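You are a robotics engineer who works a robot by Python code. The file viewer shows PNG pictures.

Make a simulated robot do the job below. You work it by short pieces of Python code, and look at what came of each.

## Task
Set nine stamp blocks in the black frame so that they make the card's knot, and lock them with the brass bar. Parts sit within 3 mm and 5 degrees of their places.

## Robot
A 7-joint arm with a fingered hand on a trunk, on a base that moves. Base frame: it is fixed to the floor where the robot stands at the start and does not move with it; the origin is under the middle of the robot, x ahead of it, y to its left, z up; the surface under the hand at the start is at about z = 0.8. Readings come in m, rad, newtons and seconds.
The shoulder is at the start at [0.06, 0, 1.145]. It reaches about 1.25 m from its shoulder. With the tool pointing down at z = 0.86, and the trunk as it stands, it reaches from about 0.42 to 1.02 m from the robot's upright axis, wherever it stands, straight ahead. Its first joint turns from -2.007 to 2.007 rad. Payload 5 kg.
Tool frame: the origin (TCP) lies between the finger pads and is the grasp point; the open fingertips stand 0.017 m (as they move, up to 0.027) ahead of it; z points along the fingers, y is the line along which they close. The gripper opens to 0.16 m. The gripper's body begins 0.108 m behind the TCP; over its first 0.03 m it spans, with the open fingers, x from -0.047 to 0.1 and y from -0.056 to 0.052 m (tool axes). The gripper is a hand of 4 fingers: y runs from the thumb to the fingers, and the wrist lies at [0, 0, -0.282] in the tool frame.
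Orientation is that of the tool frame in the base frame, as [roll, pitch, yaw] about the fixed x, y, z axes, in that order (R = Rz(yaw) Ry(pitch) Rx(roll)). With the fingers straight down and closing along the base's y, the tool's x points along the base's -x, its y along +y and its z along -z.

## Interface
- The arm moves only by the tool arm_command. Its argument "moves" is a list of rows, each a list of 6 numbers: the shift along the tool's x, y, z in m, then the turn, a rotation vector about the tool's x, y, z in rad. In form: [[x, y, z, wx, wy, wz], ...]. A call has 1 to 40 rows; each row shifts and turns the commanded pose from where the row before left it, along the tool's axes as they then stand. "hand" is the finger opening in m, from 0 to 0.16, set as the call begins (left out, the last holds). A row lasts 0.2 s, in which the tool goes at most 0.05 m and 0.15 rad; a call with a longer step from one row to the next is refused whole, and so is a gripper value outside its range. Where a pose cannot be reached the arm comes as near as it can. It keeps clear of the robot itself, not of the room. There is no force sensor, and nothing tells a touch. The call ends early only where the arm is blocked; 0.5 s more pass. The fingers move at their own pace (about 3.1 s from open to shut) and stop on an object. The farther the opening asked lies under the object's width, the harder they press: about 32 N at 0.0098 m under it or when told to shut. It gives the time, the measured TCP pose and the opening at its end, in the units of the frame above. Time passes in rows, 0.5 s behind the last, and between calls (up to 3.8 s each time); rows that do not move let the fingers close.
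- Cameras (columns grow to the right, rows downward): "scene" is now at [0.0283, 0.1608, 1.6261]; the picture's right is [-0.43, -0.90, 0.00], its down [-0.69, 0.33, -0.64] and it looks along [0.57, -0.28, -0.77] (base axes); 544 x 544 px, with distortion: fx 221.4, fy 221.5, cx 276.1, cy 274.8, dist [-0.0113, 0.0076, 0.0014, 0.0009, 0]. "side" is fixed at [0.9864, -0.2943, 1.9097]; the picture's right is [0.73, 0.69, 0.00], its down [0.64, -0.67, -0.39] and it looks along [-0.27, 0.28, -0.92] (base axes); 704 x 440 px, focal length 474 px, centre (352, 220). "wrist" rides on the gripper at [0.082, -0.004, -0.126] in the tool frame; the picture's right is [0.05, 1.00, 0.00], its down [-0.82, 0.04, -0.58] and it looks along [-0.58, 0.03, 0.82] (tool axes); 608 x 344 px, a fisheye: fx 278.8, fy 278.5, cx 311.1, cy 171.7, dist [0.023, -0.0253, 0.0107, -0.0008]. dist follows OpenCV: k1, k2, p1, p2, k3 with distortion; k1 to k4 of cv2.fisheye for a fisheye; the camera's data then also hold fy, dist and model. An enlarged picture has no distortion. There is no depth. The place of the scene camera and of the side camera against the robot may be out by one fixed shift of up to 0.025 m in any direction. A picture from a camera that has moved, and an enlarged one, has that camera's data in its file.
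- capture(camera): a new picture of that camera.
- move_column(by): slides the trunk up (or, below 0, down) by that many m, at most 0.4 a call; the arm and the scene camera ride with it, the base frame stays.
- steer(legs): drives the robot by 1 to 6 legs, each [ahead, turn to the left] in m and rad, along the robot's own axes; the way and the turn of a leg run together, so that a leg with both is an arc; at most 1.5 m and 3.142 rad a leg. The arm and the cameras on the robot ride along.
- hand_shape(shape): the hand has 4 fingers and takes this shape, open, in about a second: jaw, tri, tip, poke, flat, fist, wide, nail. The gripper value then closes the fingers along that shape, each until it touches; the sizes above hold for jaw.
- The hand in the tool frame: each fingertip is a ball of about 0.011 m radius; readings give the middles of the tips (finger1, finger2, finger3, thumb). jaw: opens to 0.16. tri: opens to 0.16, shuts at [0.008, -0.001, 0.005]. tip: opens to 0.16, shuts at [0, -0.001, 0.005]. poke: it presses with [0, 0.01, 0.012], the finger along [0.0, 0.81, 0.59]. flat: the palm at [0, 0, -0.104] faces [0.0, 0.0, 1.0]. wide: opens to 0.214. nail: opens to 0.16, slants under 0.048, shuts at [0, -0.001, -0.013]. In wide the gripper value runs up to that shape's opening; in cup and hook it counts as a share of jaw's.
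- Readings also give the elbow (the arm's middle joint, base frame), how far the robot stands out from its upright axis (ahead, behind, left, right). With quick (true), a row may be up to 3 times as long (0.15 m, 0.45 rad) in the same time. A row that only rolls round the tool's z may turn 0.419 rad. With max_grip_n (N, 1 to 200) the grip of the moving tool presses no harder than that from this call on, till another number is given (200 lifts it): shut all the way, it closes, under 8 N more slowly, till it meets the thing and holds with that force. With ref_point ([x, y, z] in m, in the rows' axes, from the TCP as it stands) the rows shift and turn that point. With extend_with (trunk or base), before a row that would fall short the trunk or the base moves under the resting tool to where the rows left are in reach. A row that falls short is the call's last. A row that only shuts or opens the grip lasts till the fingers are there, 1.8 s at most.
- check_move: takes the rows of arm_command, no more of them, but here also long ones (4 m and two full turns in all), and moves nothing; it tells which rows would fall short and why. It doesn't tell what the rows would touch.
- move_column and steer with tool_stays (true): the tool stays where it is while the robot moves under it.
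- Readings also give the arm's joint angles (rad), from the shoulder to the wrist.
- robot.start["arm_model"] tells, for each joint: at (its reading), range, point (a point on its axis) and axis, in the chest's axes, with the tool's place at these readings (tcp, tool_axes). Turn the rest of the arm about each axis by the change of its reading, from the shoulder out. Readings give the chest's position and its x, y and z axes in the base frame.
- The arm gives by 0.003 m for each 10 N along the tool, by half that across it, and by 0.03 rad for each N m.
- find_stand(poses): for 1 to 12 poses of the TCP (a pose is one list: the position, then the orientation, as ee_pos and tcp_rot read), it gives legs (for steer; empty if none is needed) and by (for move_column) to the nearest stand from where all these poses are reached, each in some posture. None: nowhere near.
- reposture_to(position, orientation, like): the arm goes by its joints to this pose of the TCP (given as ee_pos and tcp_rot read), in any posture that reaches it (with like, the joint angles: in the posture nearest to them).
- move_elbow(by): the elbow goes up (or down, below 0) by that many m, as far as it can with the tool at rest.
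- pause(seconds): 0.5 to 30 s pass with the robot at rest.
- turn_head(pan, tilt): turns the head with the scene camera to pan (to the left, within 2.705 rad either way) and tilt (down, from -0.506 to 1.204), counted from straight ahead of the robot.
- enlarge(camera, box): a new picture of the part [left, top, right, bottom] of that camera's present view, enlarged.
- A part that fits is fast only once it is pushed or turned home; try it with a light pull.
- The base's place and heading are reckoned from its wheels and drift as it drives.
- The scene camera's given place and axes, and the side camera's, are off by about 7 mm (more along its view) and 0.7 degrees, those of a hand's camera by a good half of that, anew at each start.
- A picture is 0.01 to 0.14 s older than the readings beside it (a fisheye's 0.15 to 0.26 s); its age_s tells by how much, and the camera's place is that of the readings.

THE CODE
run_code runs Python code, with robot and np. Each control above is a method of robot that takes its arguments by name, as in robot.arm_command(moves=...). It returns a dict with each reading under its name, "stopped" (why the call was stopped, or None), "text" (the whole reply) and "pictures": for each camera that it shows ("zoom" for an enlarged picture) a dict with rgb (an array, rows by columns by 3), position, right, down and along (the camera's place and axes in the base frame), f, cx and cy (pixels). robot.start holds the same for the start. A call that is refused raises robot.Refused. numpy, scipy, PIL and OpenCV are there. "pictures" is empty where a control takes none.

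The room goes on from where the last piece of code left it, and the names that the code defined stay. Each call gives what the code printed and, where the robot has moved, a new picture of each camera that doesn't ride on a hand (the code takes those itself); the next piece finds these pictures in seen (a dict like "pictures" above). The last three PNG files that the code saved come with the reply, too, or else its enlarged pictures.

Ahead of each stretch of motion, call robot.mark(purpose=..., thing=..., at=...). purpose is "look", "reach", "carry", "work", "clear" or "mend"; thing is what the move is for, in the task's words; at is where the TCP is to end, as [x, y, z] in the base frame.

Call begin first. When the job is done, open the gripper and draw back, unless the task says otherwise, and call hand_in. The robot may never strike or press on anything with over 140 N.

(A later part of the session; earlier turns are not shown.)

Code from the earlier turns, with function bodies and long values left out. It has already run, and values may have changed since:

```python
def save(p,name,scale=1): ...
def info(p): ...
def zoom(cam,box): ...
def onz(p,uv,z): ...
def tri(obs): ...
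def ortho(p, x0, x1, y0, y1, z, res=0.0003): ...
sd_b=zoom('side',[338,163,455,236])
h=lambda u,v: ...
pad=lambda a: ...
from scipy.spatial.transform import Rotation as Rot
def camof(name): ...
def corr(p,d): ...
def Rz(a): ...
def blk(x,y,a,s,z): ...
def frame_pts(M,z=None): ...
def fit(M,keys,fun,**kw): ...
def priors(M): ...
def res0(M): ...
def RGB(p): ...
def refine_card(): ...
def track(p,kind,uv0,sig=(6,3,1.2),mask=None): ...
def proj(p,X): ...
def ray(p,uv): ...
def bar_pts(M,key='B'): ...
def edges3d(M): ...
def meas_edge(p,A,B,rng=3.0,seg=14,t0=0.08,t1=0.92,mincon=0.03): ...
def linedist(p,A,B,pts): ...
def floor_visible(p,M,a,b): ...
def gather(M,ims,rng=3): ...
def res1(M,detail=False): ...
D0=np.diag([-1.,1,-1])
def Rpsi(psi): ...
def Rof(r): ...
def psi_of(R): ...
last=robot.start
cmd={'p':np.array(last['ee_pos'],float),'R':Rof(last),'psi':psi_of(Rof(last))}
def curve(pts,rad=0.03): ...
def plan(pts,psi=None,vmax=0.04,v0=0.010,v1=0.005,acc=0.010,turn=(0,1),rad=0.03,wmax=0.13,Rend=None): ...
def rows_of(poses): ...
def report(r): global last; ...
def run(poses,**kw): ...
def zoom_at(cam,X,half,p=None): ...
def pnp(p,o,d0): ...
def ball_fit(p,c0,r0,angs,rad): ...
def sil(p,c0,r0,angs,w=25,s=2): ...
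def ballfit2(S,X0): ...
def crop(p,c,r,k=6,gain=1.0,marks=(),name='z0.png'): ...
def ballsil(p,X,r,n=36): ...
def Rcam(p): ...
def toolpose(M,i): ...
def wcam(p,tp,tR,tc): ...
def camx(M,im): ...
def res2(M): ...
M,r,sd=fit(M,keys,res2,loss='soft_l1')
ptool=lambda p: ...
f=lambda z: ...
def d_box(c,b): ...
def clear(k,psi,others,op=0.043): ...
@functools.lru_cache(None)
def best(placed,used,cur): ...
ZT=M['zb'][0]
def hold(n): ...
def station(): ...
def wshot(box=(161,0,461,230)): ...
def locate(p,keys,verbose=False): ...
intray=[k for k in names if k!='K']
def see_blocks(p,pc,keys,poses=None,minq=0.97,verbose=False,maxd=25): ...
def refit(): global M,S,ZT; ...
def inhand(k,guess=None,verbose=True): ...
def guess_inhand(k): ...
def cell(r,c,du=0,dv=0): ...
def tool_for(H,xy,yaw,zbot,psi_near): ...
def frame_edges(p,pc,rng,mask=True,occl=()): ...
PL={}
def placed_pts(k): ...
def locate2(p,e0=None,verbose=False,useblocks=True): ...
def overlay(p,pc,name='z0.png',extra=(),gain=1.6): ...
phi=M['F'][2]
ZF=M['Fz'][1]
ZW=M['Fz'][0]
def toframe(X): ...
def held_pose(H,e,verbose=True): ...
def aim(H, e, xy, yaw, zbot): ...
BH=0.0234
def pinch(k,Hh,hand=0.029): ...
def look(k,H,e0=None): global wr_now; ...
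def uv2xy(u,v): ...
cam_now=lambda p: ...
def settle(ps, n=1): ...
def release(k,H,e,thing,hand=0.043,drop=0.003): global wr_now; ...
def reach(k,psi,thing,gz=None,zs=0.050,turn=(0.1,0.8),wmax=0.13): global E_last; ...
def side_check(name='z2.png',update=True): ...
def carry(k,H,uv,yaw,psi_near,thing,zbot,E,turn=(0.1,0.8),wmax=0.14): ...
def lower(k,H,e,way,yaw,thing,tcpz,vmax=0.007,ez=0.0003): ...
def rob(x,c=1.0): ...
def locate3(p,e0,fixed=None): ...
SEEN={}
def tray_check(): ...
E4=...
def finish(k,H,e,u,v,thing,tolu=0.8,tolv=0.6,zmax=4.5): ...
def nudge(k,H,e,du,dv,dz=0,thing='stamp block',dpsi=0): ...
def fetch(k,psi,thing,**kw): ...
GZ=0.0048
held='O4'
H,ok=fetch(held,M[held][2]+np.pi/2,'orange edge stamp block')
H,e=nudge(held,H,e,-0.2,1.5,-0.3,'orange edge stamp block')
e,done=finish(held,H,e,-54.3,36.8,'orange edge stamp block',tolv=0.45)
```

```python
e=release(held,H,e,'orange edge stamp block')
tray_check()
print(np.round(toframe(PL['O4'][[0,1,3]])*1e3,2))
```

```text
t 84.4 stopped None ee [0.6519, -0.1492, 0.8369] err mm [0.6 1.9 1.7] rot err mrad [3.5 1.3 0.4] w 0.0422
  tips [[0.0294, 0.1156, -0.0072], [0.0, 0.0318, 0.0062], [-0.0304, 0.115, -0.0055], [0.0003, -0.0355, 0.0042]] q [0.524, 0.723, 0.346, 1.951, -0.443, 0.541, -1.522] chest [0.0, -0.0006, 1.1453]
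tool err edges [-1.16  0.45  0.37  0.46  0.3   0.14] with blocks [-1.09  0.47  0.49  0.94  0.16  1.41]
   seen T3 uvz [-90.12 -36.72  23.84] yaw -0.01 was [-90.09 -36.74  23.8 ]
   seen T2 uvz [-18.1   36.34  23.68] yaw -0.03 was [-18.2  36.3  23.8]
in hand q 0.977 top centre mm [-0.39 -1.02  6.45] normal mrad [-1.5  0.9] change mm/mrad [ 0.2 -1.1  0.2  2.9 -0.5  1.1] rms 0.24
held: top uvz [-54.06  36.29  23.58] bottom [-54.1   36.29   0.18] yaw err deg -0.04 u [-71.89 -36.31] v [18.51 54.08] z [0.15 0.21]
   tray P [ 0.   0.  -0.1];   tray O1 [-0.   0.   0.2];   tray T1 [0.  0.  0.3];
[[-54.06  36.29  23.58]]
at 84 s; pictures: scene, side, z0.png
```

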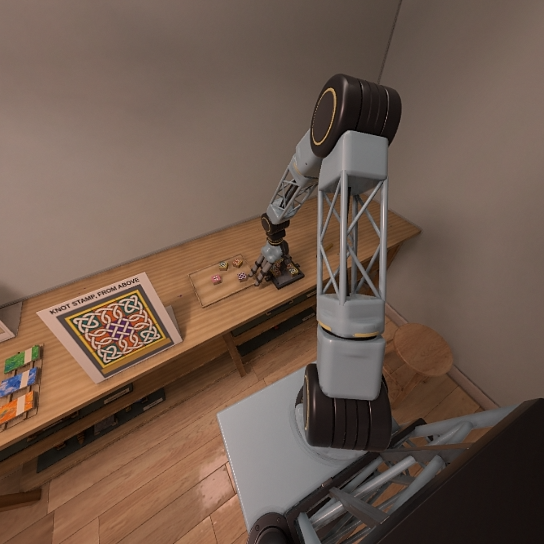

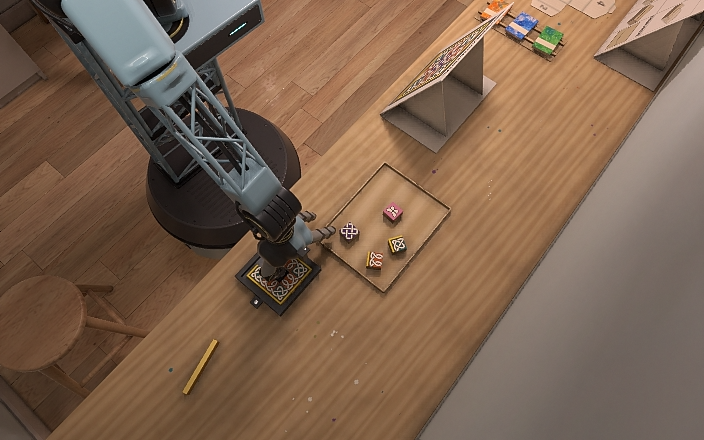

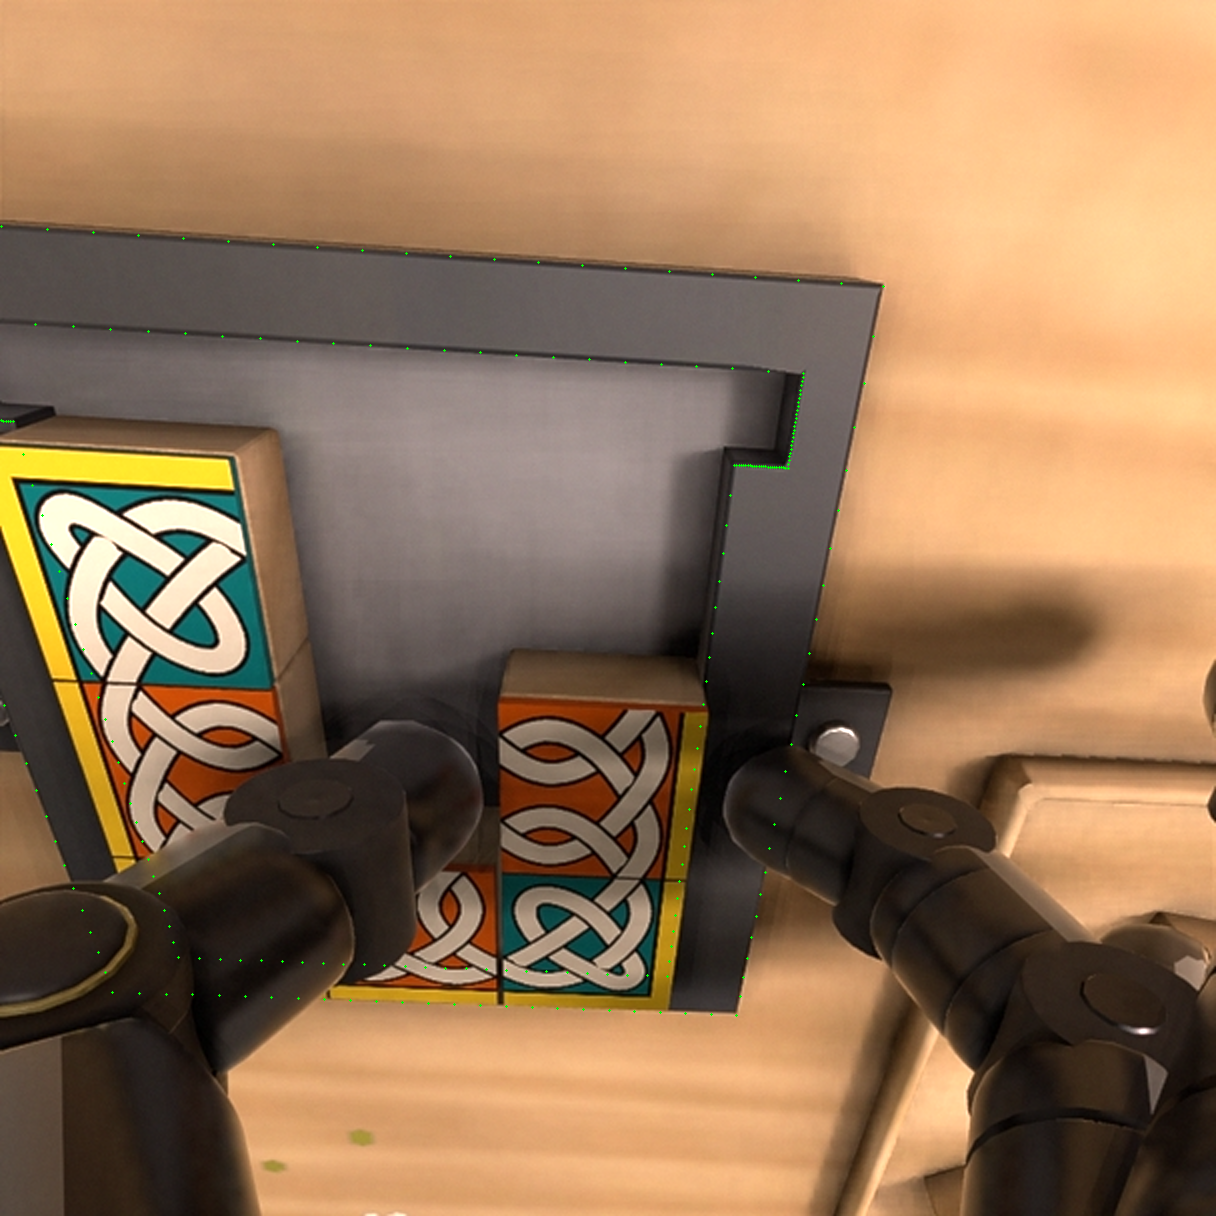

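```python
TILT=Rot.from_rotvec([np.radians(-3),0,0]).as_matrix()
def Rpsi(psi): return Rz(psi)@D0@TILT
E_tray=np.array([-0.0003,-0.0003,0.0005,0,0,0]);GZ=0.0048
held='T1'
H,ok=fetch(held,M[held][2],'teal corner stamp block')
if ok:
    intray.remove(held);E4=np.array([-0.0014,0.0008,0.0008,0,0,0])
    H,e=carry(held,H,(-94.5,34.8),phi,phi,'teal corner stamp block',0.018,E4)
```

```text
t 88.0 stopped None ee [0.8059, 0.057, 0.8346] err mm [ 1.  -0.4  1.8] rot err mrad [-1.6  1.2 -3.6] w 0.0422
  tips [[0.0305, 0.123, -0.0131], [0.0, 0.0318, 0.0062], [-0.0304, 0.1239, -0.0139], [0.0003, -0.0355, 0.0042]] q [0.316, 0.991, 0.604, 1.501, -0.614, 0.895, -2.138] chest [0.0003, -0.0005, 1.1453]
tool err mm/mrad [ 0.37 -0.55  4.94 -0.69  0.77 -2.64] rms 0.13 ['O1', 'T1']
in hand q 0.992 top centre mm [0.02 0.16 9.46] normal mrad [ 2.2 54.2] change mm/mrad [-0.1 -0.1  0.2  1.5 -1.3  0.7] rms 0.04
True
t 89.1 stopped None ee [0.8058, 0.0569, 0.835] err mm [ 0.9 -0.5  2.2] rot err mrad [-1.6  1.2 -1.6] w 0.0331
  tips [[0.0298, 0.1081, -0.001], [0.0, 0.026, 0.0061], [-0.0307, 0.114, -0.0061], [-0.0001, -0.0291, 0.0043]] q [0.316, 0.99, 0.604, 1.501, -0.614, 0.894, -2.138] chest [0.0001, -0.0005, 1.1453]
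in hand q 0.984 top centre mm [0.43 0.07 5.62] normal mrad [ 5.7 53.4] change mm/mrad [ 0.4 -0.1  0.8 -0.9 -3.5  0.8] rms 0.2
   side O2 uv [-18.15  -0.54] yaw -0.12 was [-18.15  -0.53  23.8 ]
   side T4 uv [-18.14 -36.65] yaw 0.03 was [-18.14 -36.65  23.8 ]
   side O3 uv [-54.11 -36.7 ] yaw 0.03 was [-54.11 -36.69  23.8 ]
   side T3 uv [-90.09 -36.74] yaw -0.03 was [-90.09 -36.74  23.8 ]
   side T2 uv [-18.05  36.33] yaw -0.03 was [-18.2  36.3  23.8]
   side O4 uv [-54.01  36.36] yaw -0.02 was [-54.06  36.29  23.58]
17 rows [ 0.6122 -0.1573  0.8518] 4.3 last [[13.4, 15.0, 27.4], [3.9, 4.3, 21.9], [0.3, 0.3, 11.7], [0.0, 0.0, 3.9], [0.0, 0.0, 0.0]]
t 93.1 stopped None ee [0.6116, -0.1565, 0.8552] err mm [-0.6  0.8  3.4] rot err mrad [-1.   2.9  1.1] w 0.0331
  tips [[0.0301, 0.1018, 0.0021], [0.0, 0.026, 0.0061], [-0.0298, 0.0938, 0.0044], [-0.0001, -0.0291, 0.0043]] q [0.625, 0.667, 0.4, 2.033, -0.391, 0.538, -1.606] chest [-0.0001, -0.0006, 1.1453]
in hand q 0.978 top centre mm [0.59 0.33 5.31] normal mrad [ 0.8 68.6] change mm/mrad [ 0.2  0.3 -0.3 15.3  4.8  0. ] rms 0.26
tool err edges [-1.44  0.73  1.83 -0.29  0.21  2.64] with blocks [-1.31  0.7   1.86 -0.78  2.16  1.73]
   seen O2 uvz [-18.19  -0.54  23.85] yaw -0.18 was [-18.15  -0.54  23.8 ]
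   seen T3 uvz [-89.91 -36.86  23.41] yaw 0.07 was [-90.09 -36.74  23.8 ]
   seen T2 uvz [-18.07  36.37  23.89] yaw -0.12 was [-18.05  36.33  23.8 ]
   seen O4 uvz [-54.35  36.3   24.14] yaw -0.12 was [-54.01  36.36  23.8 ]
held: top uvz [-94.66  34.95  42.78] bottom [-94.7   34.55  19.39] yaw err deg 0.12 u [-112.51  -76.88] v [16.74 52.36] z [19.06 19.71]
at 93 s; pictures: scene, side, z1.png, z2.png, z0.png
```

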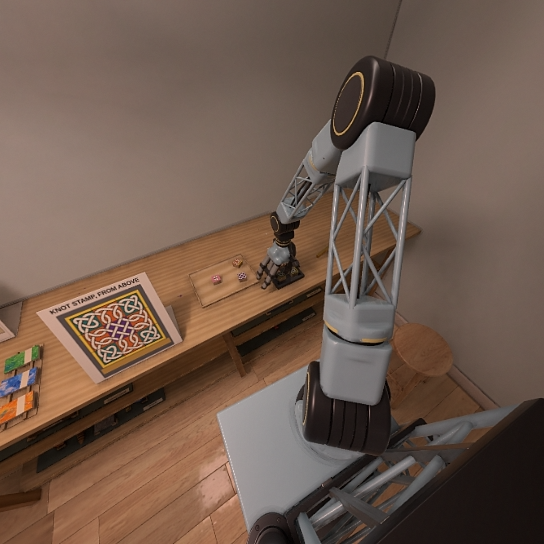

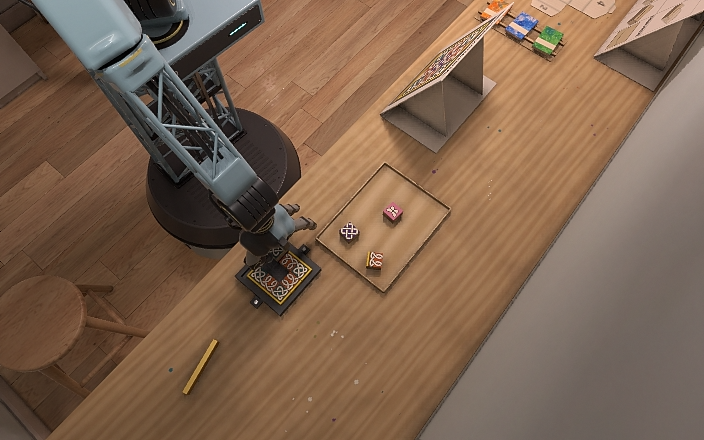

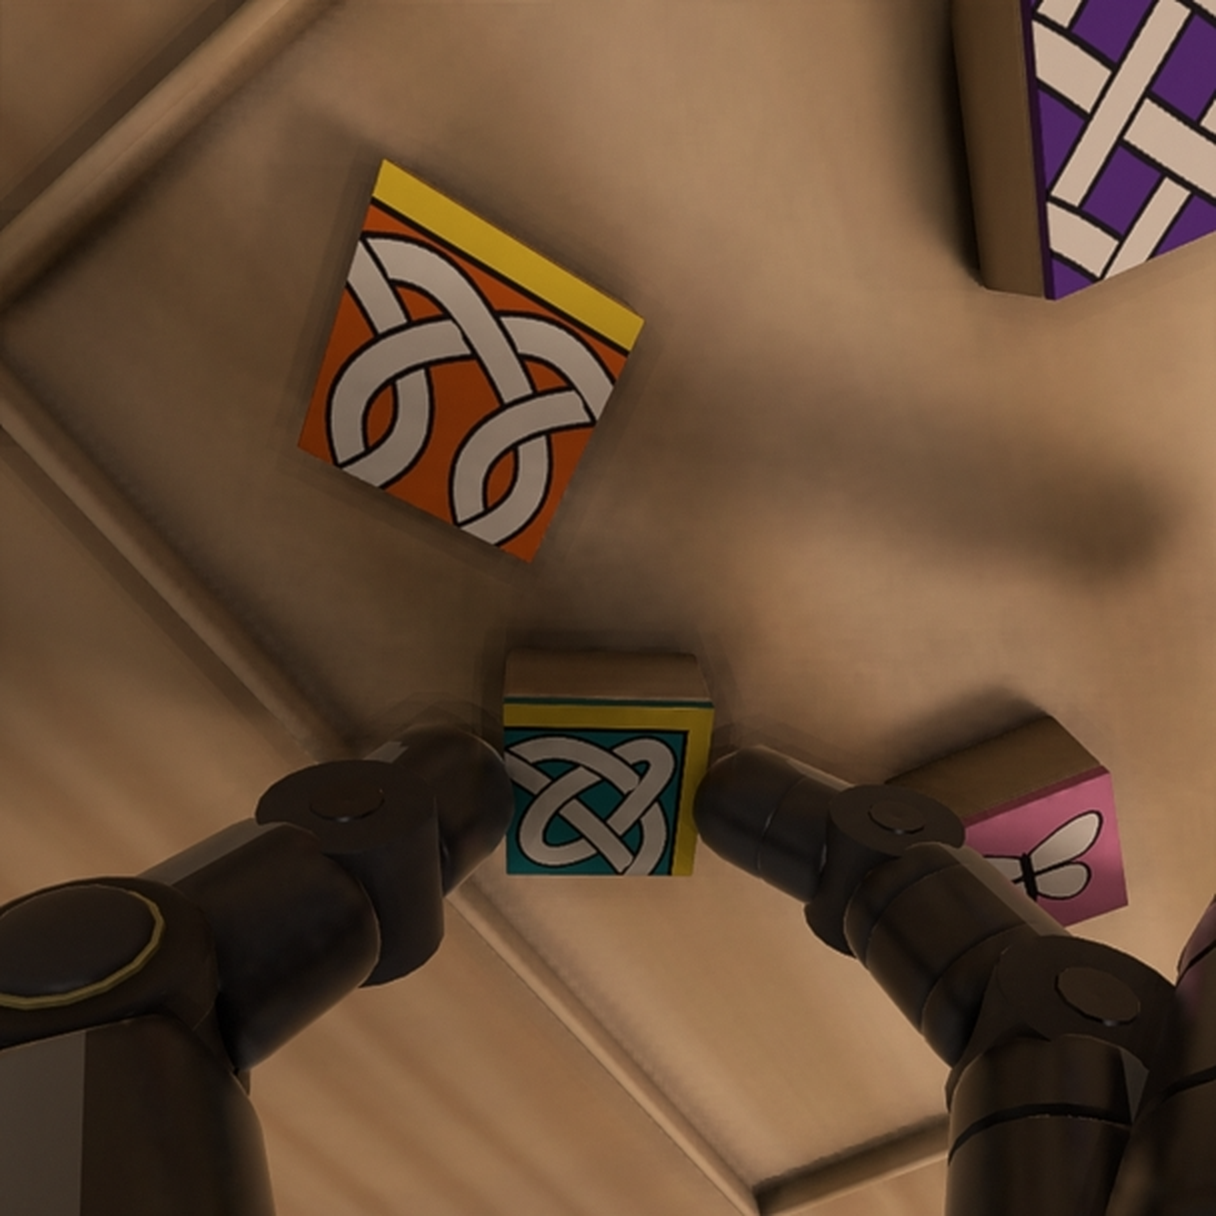

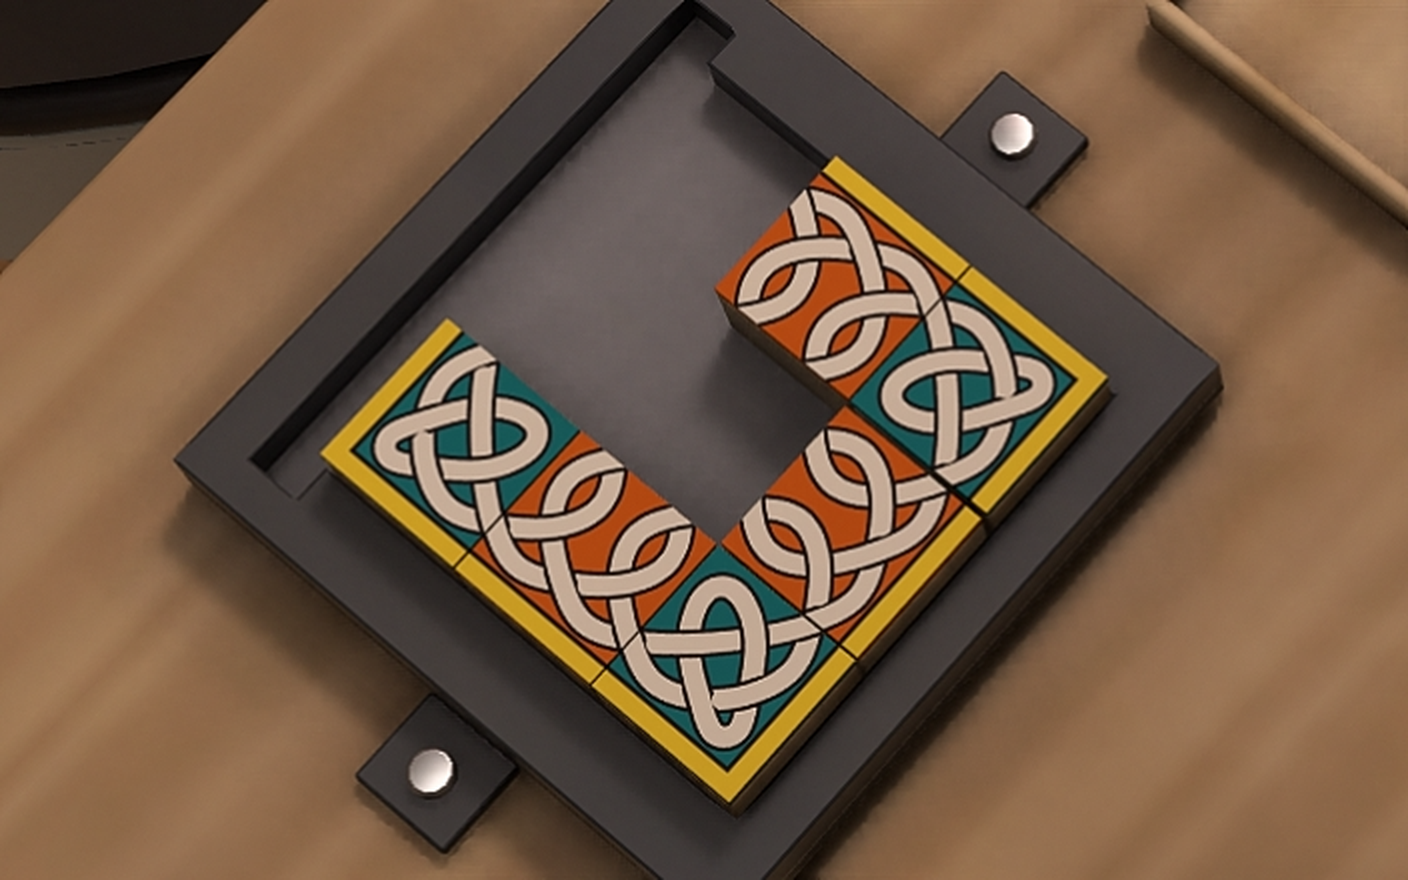

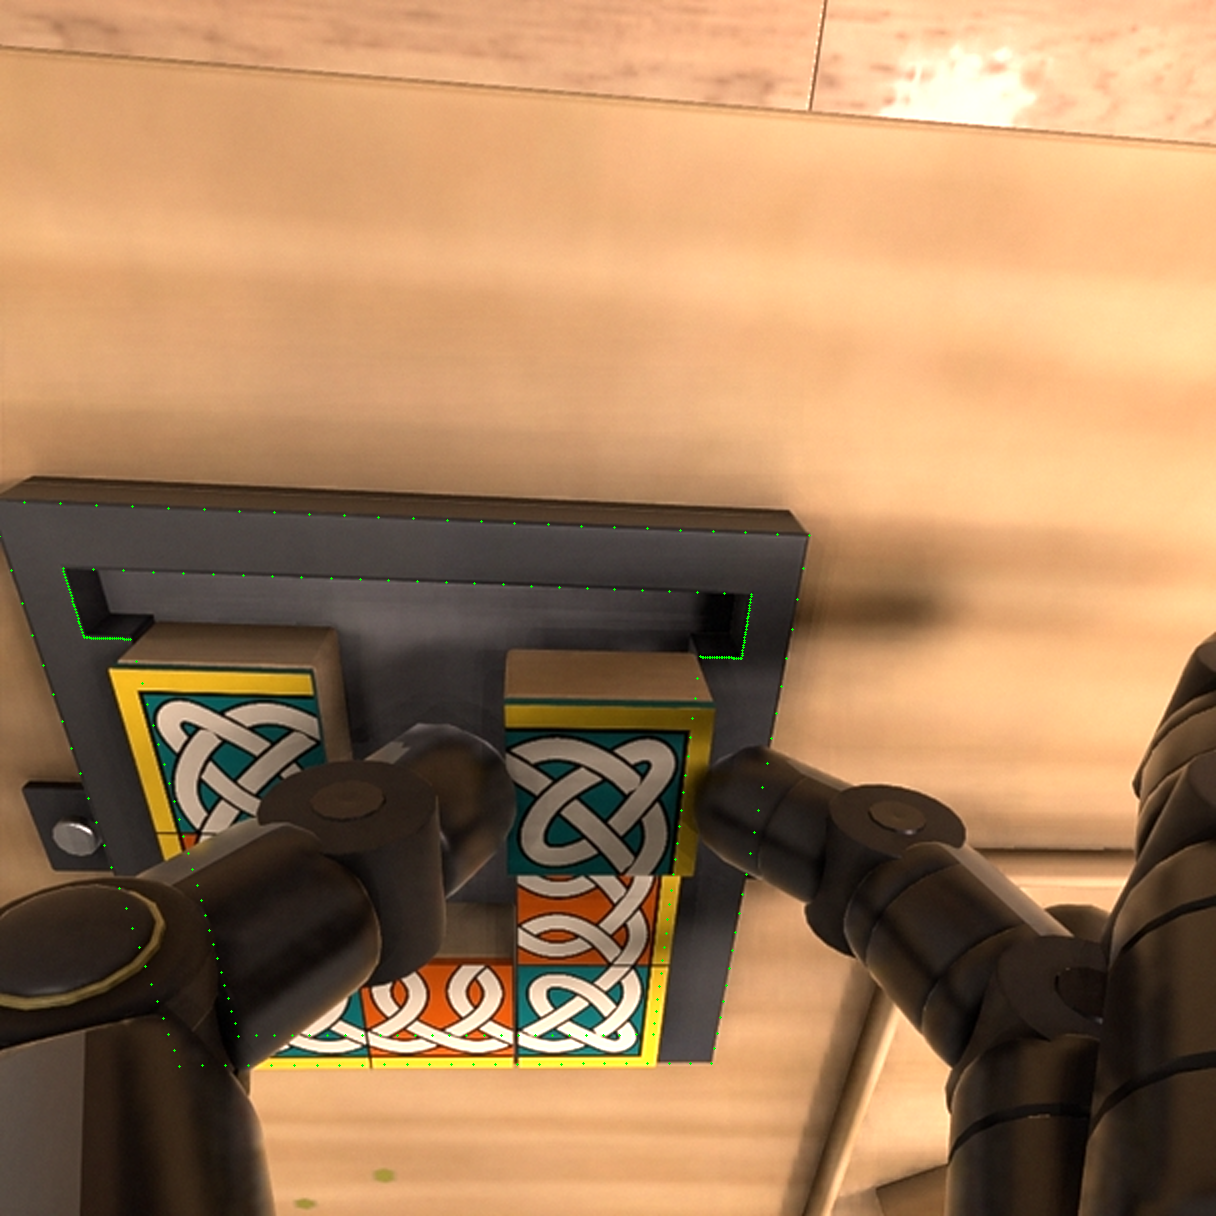

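```python
H,e=lower(held,H,e,[(-92.3,35.0,8),(-90.0,37.5,None)],phi,'teal corner stamp block',ZW+0.0177,ez=0.0009)
e,done=finish(held,H,e,-90.2,36.4,'teal corner stamp block',tolv=0.3,tolu=0.7)
```

```text
t 94.6 stopped None ee [0.6158, -0.1541, 0.8373] err mm [-0.9 -0.   2.6] rot err mrad [-1.1  3.9 -3.8] w 0.0331
  tips [[0.0301, 0.1018, 0.0021], [-0.0002, 0.0246, 0.0057], [-0.0298, 0.0938, 0.0044], [-0.0001, -0.0291, 0.0043]] q [0.6, 0.698, 0.38, 2.023, -0.403, 0.515, -1.583] chest [-0.0001, -0.0007, 1.1453]
in hand q 0.975 top centre mm [0.66 0.14 5.29] normal mrad [-1.7 70.3] change mm/mrad [ 0.1 -0.2 -0.   1.7  2.8 -3.6] rms 0.09
tool err edges [-1.08  0.09  0.97 -0.16 -0.04 -0.89] with blocks [-1.2  -0.37  1.96 -1.12  2.24 -4.58]
   seen T3 uvz [-89.94 -36.88  23.48] yaw 0.15 was [-90.09 -36.74  23.8 ]
   seen T2 uvz [-17.98  36.37  23.84] yaw -0.17 was [-18.05  36.33  23.8 ]
   seen O4 uvz [-54.2   36.34  23.95] yaw -0.06 was [-54.01  36.36  23.8 ]
held: top uvz [-90.01  36.56  25.73] bottom [-90.11  36.12   2.34] yaw err deg -0.15 u [-107.93  -72.29] v [18.3  53.94] z [1.93 2.75]
t 96.1 stopped None ee [0.6161, -0.1536, 0.8371] err mm [-0.6  0.5  2.4] rot err mrad [-0.9  1.9 -5.8] w 0.0435
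  tips [[0.0297, 0.1162, -0.0078], [0.0003, 0.0323, 0.0061], [-0.0295, 0.1211, -0.012], [-0.0001, -0.0337, 0.0034]] q [0.6, 0.7, 0.38, 2.023, -0.403, 0.515, -1.583] chest [0.0, -0.0006, 1.1453]
tool err edges [-0.88  0.66  1.04 -0.14 -0.03 -1.14] with blocks [-0.98  0.23  1.9  -0.38  2.07 -4.67]
   seen T3 uvz [-89.98 -36.84  23.62] yaw 0.26 was [-90.09 -36.74  23.8 ]
   seen T2 uvz [-17.99  36.34  23.83] yaw -0.18 was [-18.05  36.33  23.8 ]
   seen O4 uvz [-54.18  36.34  23.92] yaw -0.06 was [-54.01  36.36  23.8 ]
in hand q 0.986 top centre mm [ 0.95 -0.79  7.27] normal mrad [ 0.7 53.4] change mm/mrad [  0.3  -0.9   0.1 -16.9  -2.4  -0.1] rms 0.09
held: top uvz [-90.05  36.31  23.65] bottom [-90.08  36.28   0.25] yaw err deg -0.15 u [-107.9   -72.25] v [18.46 54.11] z [0.2 0.3]
at 96 s; pictures: scene, side, z0.png
```

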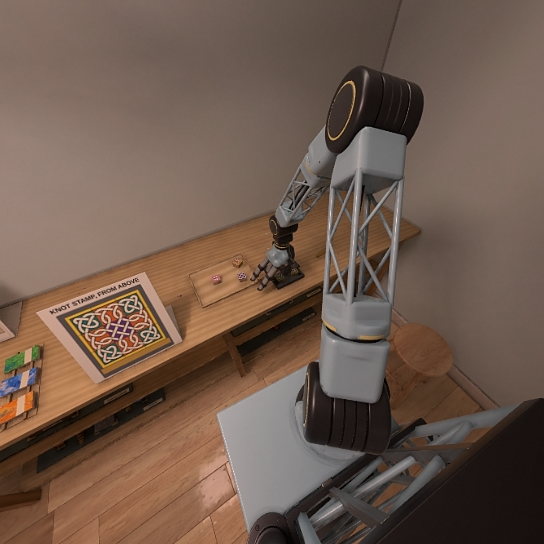

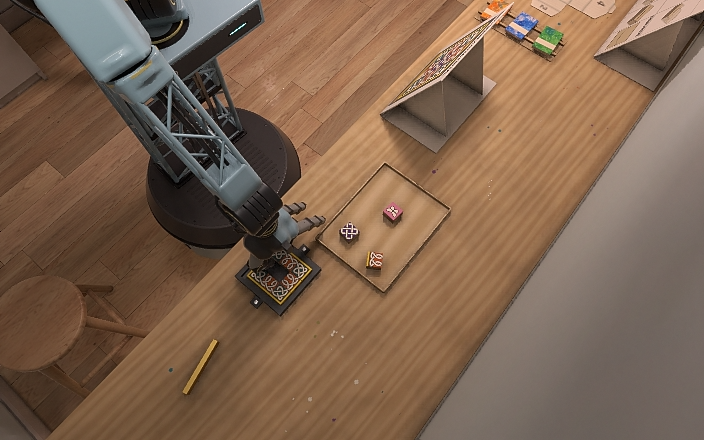

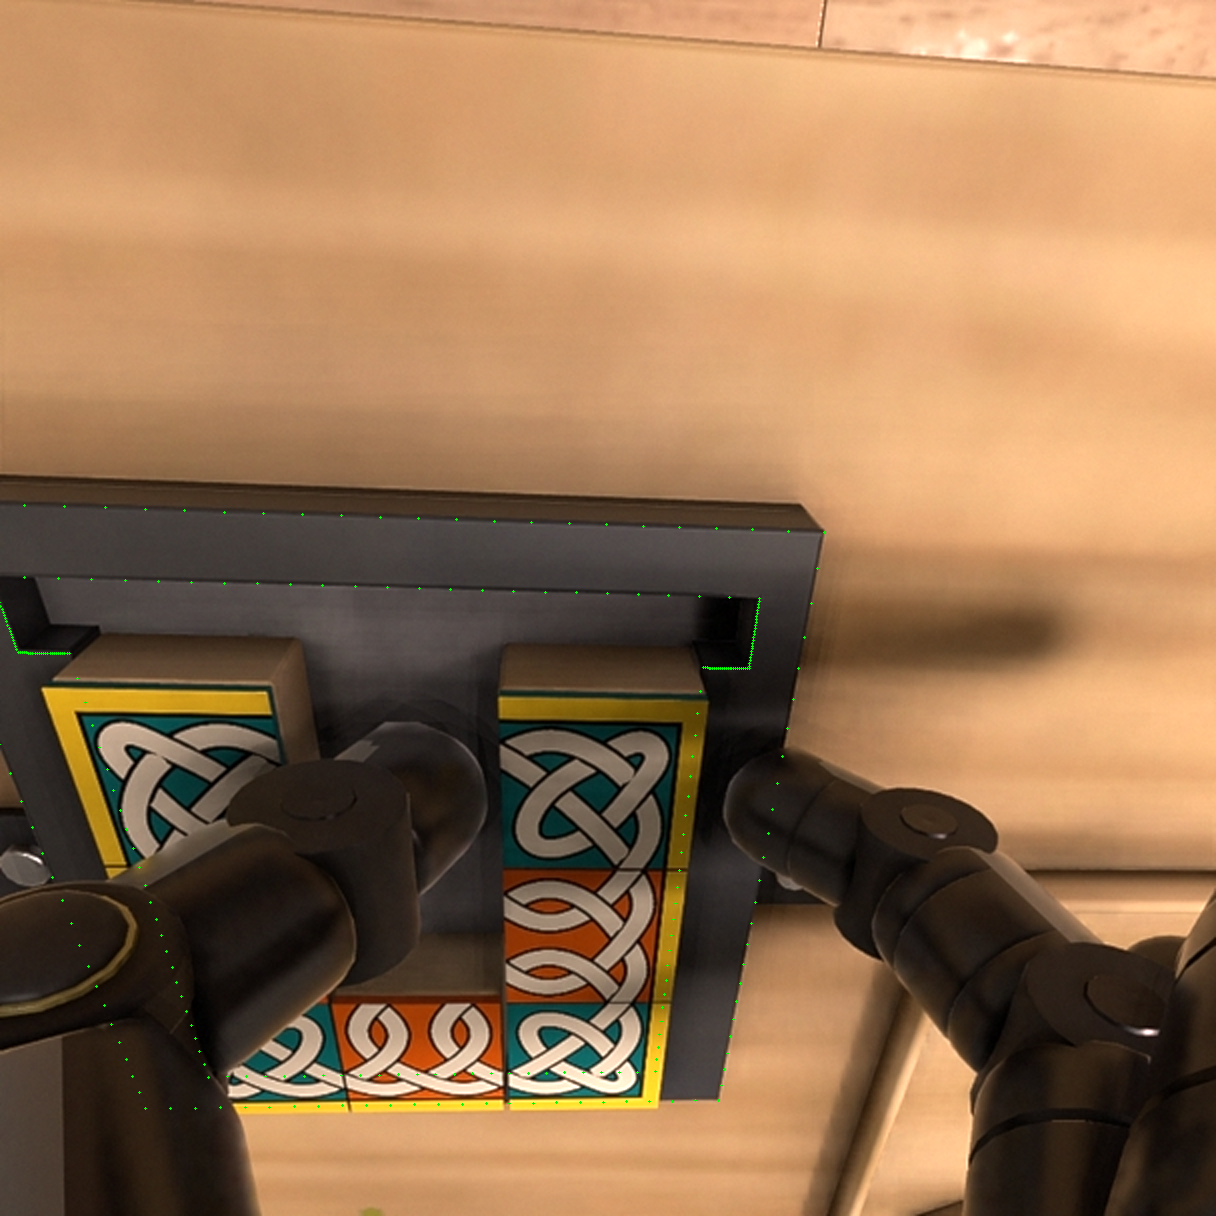

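```python
tray_check()
p=zoom('side',[338,163,455,236]);print('pink',onz(corr(p,M['side']),[h(661,465),h(541,577),h(665,690),h(785,578)],ZT).mean(0));save(p,'z3.png')
print('pink patch change',np.abs(RGB(p)[240:340,275:390]/RGB(p)[240:340,275:390].mean()-RGB(sd_b)[240:340,275:390]/RGB(sd_b)[240:340,275:390].mean()).mean())
TILT=Rot.from_rotvec([np.radians(-8),0,0]).as_matrix()
E_tray=np.array([0.0,-0.0001,0.0007,0,0,0]);GZ=0.0047
held='P'
H,ok=fetch(held,M[held][2],'purple centre stamp block',zs=0.052)
print(ok)
```

```text
tray P [ 0.  0. -0.];   tray O1 [-0.   0.   0.2];
pink [0.7397 0.1138 0.8285]
pink patch change 0.15961604
t 99.2 stopped None ee [0.7005, 0.0004, 0.8339] err mm [ 1.5 -0.2  1.4] rot err mrad [ 4.9 -1.4 -6. ] w 0.0436
  tips [[0.0298, 0.1244, -0.015], [0.0003, 0.0323, 0.0061], [-0.0303, 0.1249, -0.0145], [-0.0001, -0.0337, 0.0034]] q [0.38, 0.778, 0.415, 1.876, -0.281, 0.546, -1.318] chest [0.0001, -0.0006, 1.1453]
tool err mm/mrad [0. 0. 0. 0. 0. 0.] rms 0.0 []
in hand q 0.973 top centre mm [ 0.1  -0.79  5.06] normal mrad [ -0.5 139.6] change mm/mrad [ 0.1 -0.1  1.1  0.4  1.2 -4.9] rms 0.31
True
t 100.5 stopped None ee [0.7005, 0.0004, 0.8344] err mm [ 1.5 -0.2  1.9] rot err mrad [ 4.7 -3.4 -6. ] w 0.0329
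  tips [[0.0305, 0.109, -0.0018], [-0.0008, 0.0263, 0.0063], [-0.0298, 0.1109, -0.0045], [-0.0009, -0.0284, 0.0046]] q [0.38, 0.778, 0.415, 1.876, -0.281, 0.546, -1.318] chest [0.0, -0.0006, 1.1453]
in hand q 0.979 top centre mm [0.06 0.92 5.1 ] normal mrad [ -3.7 149.3] change mm/mrad [-0.   1.7  0.4  9.8  3.2 -0.7] rms 0.08
   side O2 uv [-18.15  -0.54] yaw -0.13 was [-18.15  -0.54  23.8 ]
   side T4 uv [-18.14 -36.65] yaw 0.02 was [-18.14 -36.65  23.8 ]
   side O3 uv [-54.11 -36.7 ] yaw 0.03 was [-54.11 -36.7   23.8 ]
   side T3 uv [-90.09 -36.74] yaw -0.03 was [-90.09 -36.74  23.8 ]
   side T2 uv [-18.05  36.32] yaw -0.03 was [-18.05  36.33  23.8 ]
   side O4 uv [-54.01  36.35] yaw -0.01 was [-54.01  36.36  23.8 ]
   side T1 uv [-90.02  36.35] yaw -0.03 was [-90.05  36.31  23.65]
True
at 101 s; pictures: scene, side, z0.png, z1.png, z2.png
```

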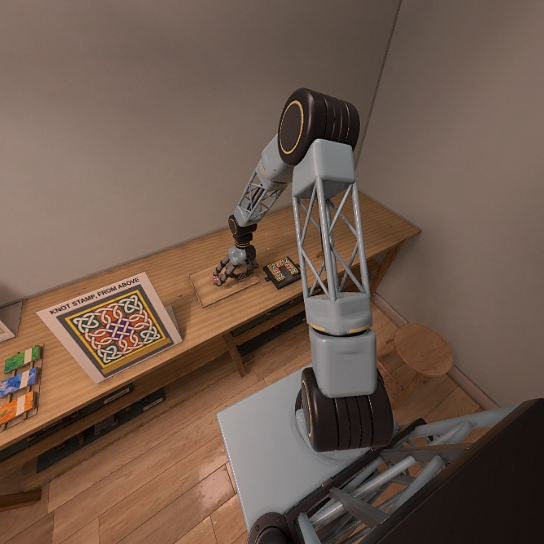

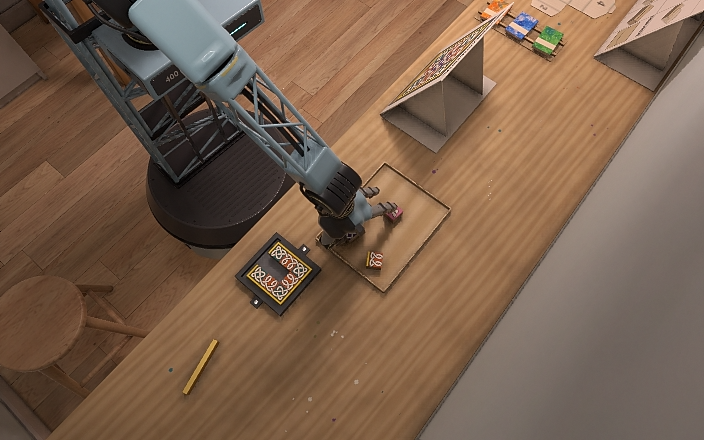

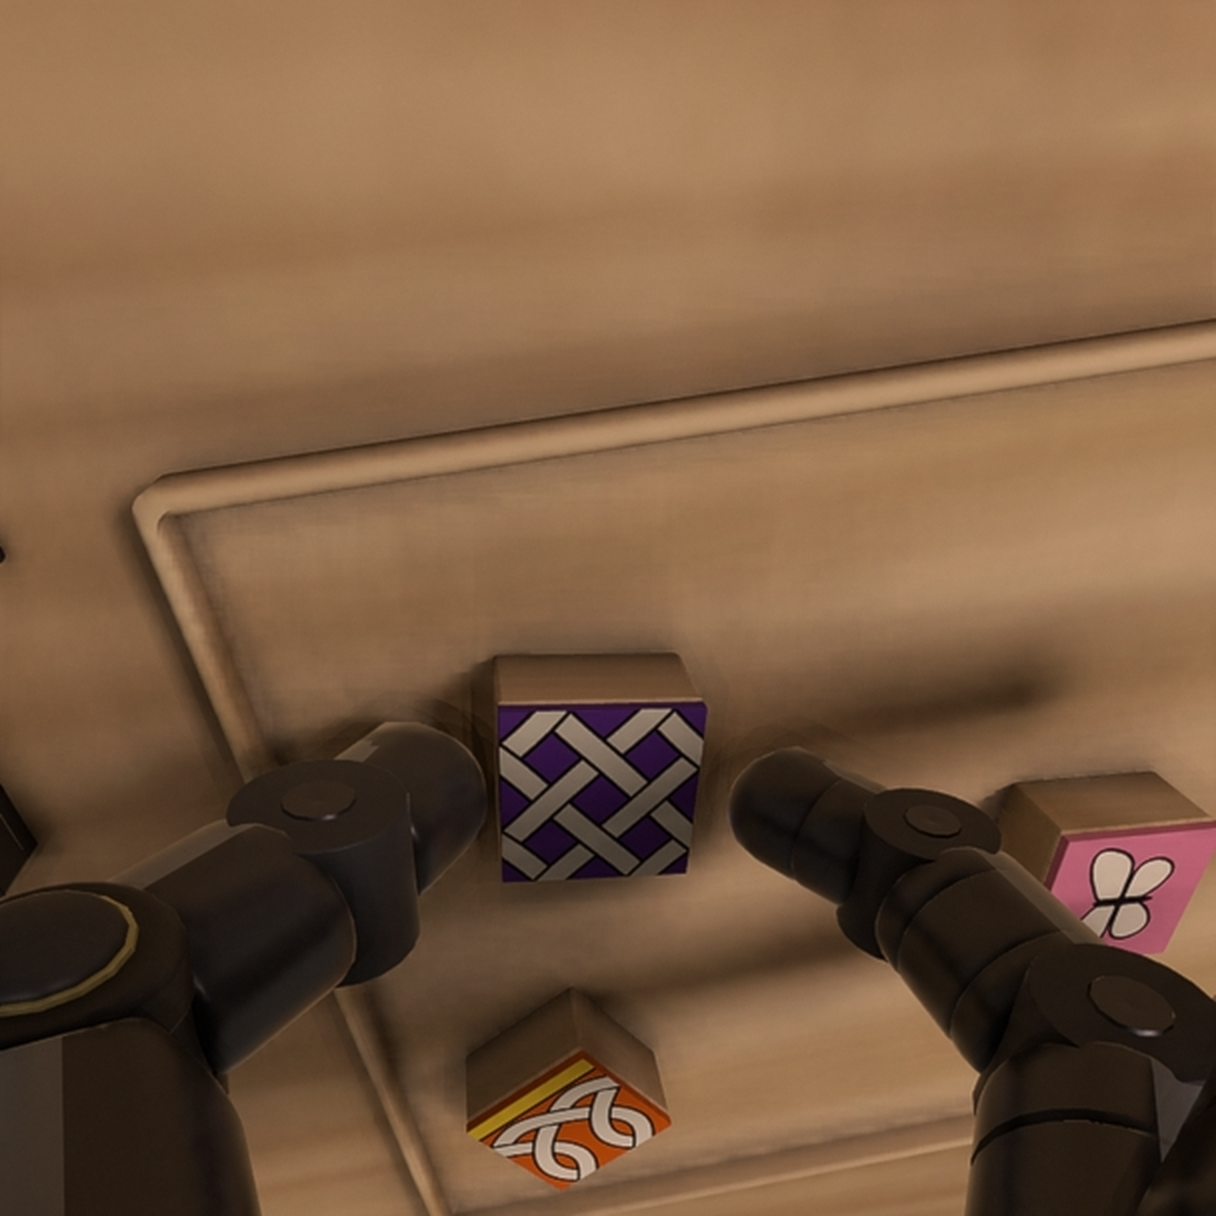

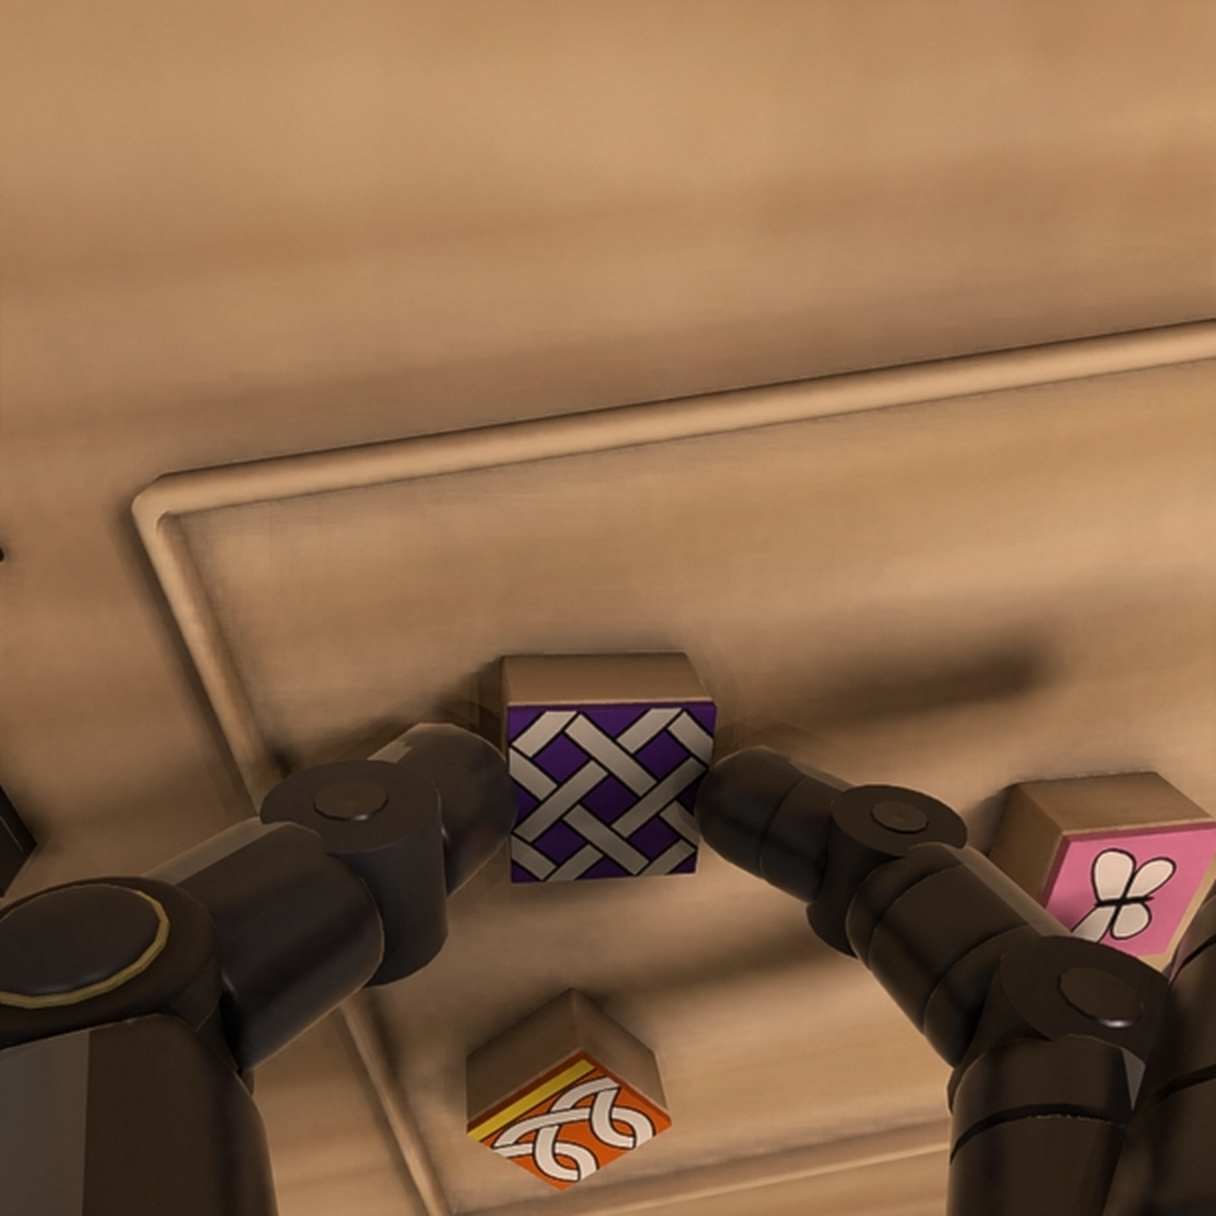

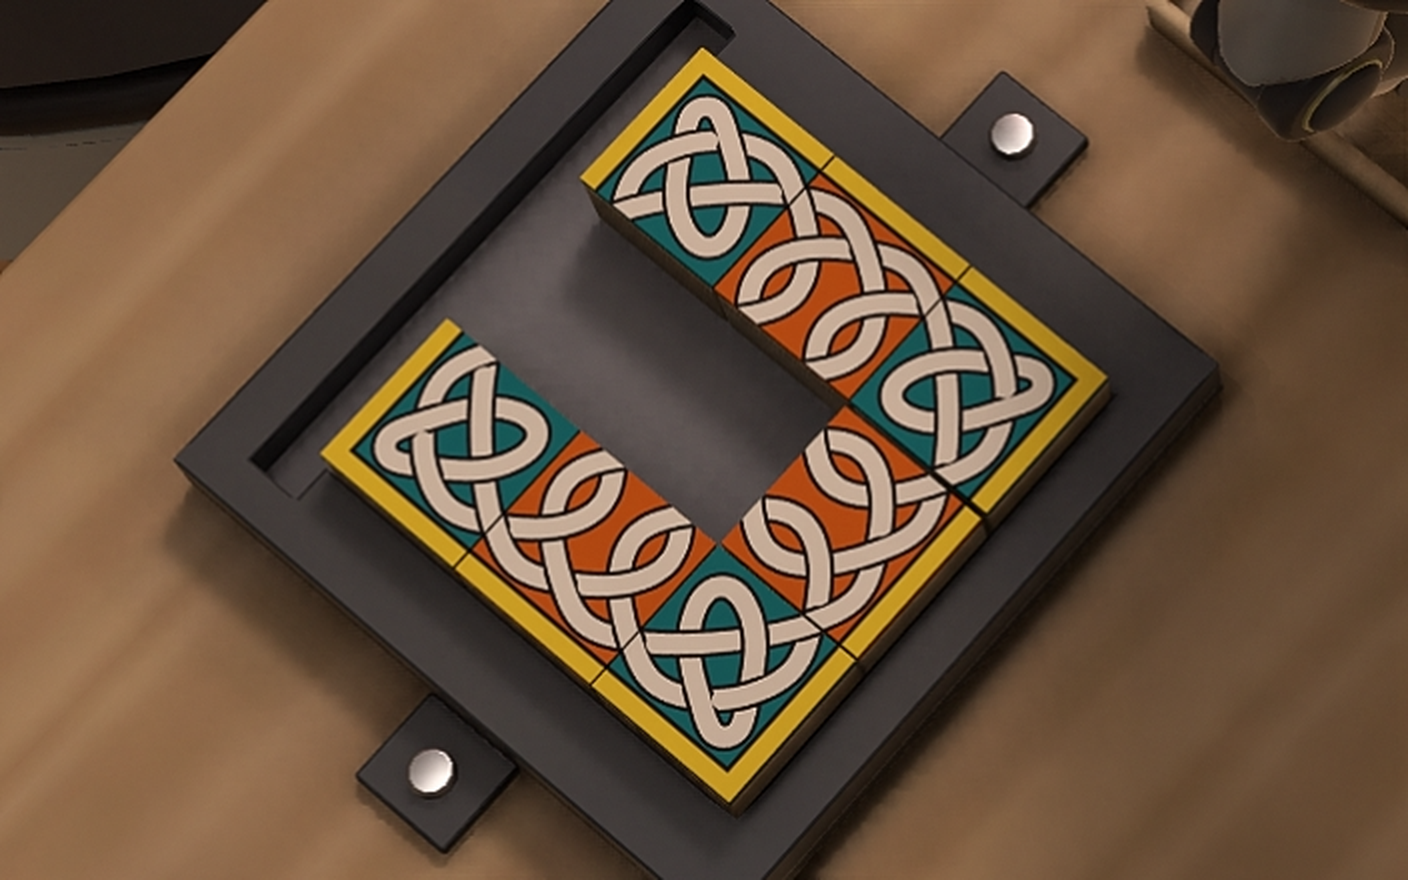

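```python
W2=0.018
def Rx(t): return Rot.from_rotvec([t,0,0]).as_matrix()
def pose_edge(H,e,u,v,z,th,yaw):
    # u,v,z (mm): middle of the block's right bottom edge; th: roll about the frame's long axis (right side down)
    Ra=Rz(phi)@Rx(np.radians(th));Rb=Ra@Rz(yaw-phi)
    X=np.r_[uv2xy(u,v),ZF+z*1e-3];top=X-Ra@[0,-W2,-BH]
    Rt_=Rb@H[1].T;p=top-Rt_@H[0]
    Rc=Rot.from_rotvec(-e[3:]).as_matrix()@Rt_
    ps_=psi_of(Rc);ps_+=2*np.pi*np.round((cmd['psi']-ps_)/(2*np.pi))
    return p-e[:3],Rc,ps_
def edges_now(H,e,yaw):
    c,R,bot,a_=held_pose(H,e,False);Ra=R@Rz(phi-yaw)
    Q=toframe(np.array([c+Ra@[du,dv,-BH] for dv in(-W2,W2) for du in(W2,-W2)]))*1e3
    print('bottom corners right far/near',np.round(Q[0],2),np.round(Q[1],2),' left far/near',np.round(Q[2],2),np.round(Q[3],2))
    tp=cmd['p']+e[:3];tR=Rot.from_rotvec(e[3:]).as_matrix()@cmd['R']
    T=toframe(tp+np.array(last['fingertips'])@tR.T)*1e3;print('tip centres',np.round(T,1).tolist())
    return Q,T
def carry_edge(k,H,u,v,z,th,yaw,thing,E):
    tgt,Rc,psi=pose_edge(H,E,u,v,z,th,yaw)
    zc_=ZT+BH+H[0][2]+0.024
    ps=plan([np.r_[cmd['p'][:2],zc_],np.r_[tgt[:2],zc_],tgt],psi,vmax=0.035,v0=0.009,v1=0.002,acc=0.003,rad=[0.018,0.026],turn=(0.1,0.8),wmax=0.135,Rend=Rc)
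    print(len(ps),'rows',np.round(tgt,4),round(np.degrees(psi),1))
    robot.mark(purpose='carry',thing=thing,at=[float(x) for x in tgt-[0,0,0.018]])
    r=run(settle(ps,2))
    H,e=look(k,H,E);edges_now(H,e,yaw);return H,e
intray.remove(held);E86=np.array([-0.0017,0.0010,0.0012,0,0,-0.002])
yawP=phi-np.pi/2
H,e=carry_edge(held,H,-56.3,-15.8,27.0,5,yawP,'purple centre stamp block',E86)
```

```text
19 rows [ 0.6513 -0.1894  0.8612] -86.2
t 105.1 stopped None ee [0.6504, -0.1894, 0.8631] err mm [-0.9  0.   1.9] rot err mrad [ 3.7 -4.   3.8] w 0.0247
  tips [[0.0299, 0.1195, -0.0097], [-0.0003, 0.0215, 0.0058], [-0.0304, 0.1217, -0.0124], [0.0002, -0.0247, 0.0041]] q [0.489, 0.637, 0.143, 2.002, 0.147, 0.408, -0.578] chest [0.0, -0.0007, 1.1453]
in hand q 0.15 top centre mm [ 0.56 -0.44  5.98] normal mrad [  58.1 -768.7] change mm/mrad [    0.5    -1.4     0.9 -1027.1   -75.1   -15.9] rms 35.25
tool err edges [-0.13  1.17  1.81  0.31 -0.04  1.74] with blocks [-0.16  1.26  1.8   0.22 -0.61  2.57]
   seen T2 uvz [-18.05  36.29  23.72] yaw 0.0 was [-18.05  36.32  23.8 ]
   seen O4 uvz [-54.    36.36  23.83] yaw -0.02 was [-54.01  36.35  23.8 ]
   seen T1 uvz [-90.    36.37  23.93] yaw -0.02 was [-90.02  36.35  23.8 ]
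held: top uvz [-55.96   0.83  51.46] bottom [-35.94   0.45  39.33] yaw err deg -2.04 u [-45.64 -26.25] v [-17.79  18.69] z [23.87 54.79]
bottom corners right far/near [-27.12 -18.02  54.47] [-45.76 -17.06  23.68]  left far/near [-26.13  17.97  54.98] [-44.76  18.92  24.2 ]
tip centres [[60.3, 27.1, 87.2], [-34.3, -0.4, 54.8], [62.0, -33.3, 85.1], [-80.2, 0.7, 49.7]]
at 105 s; pictures: scene, side, z0.png
```

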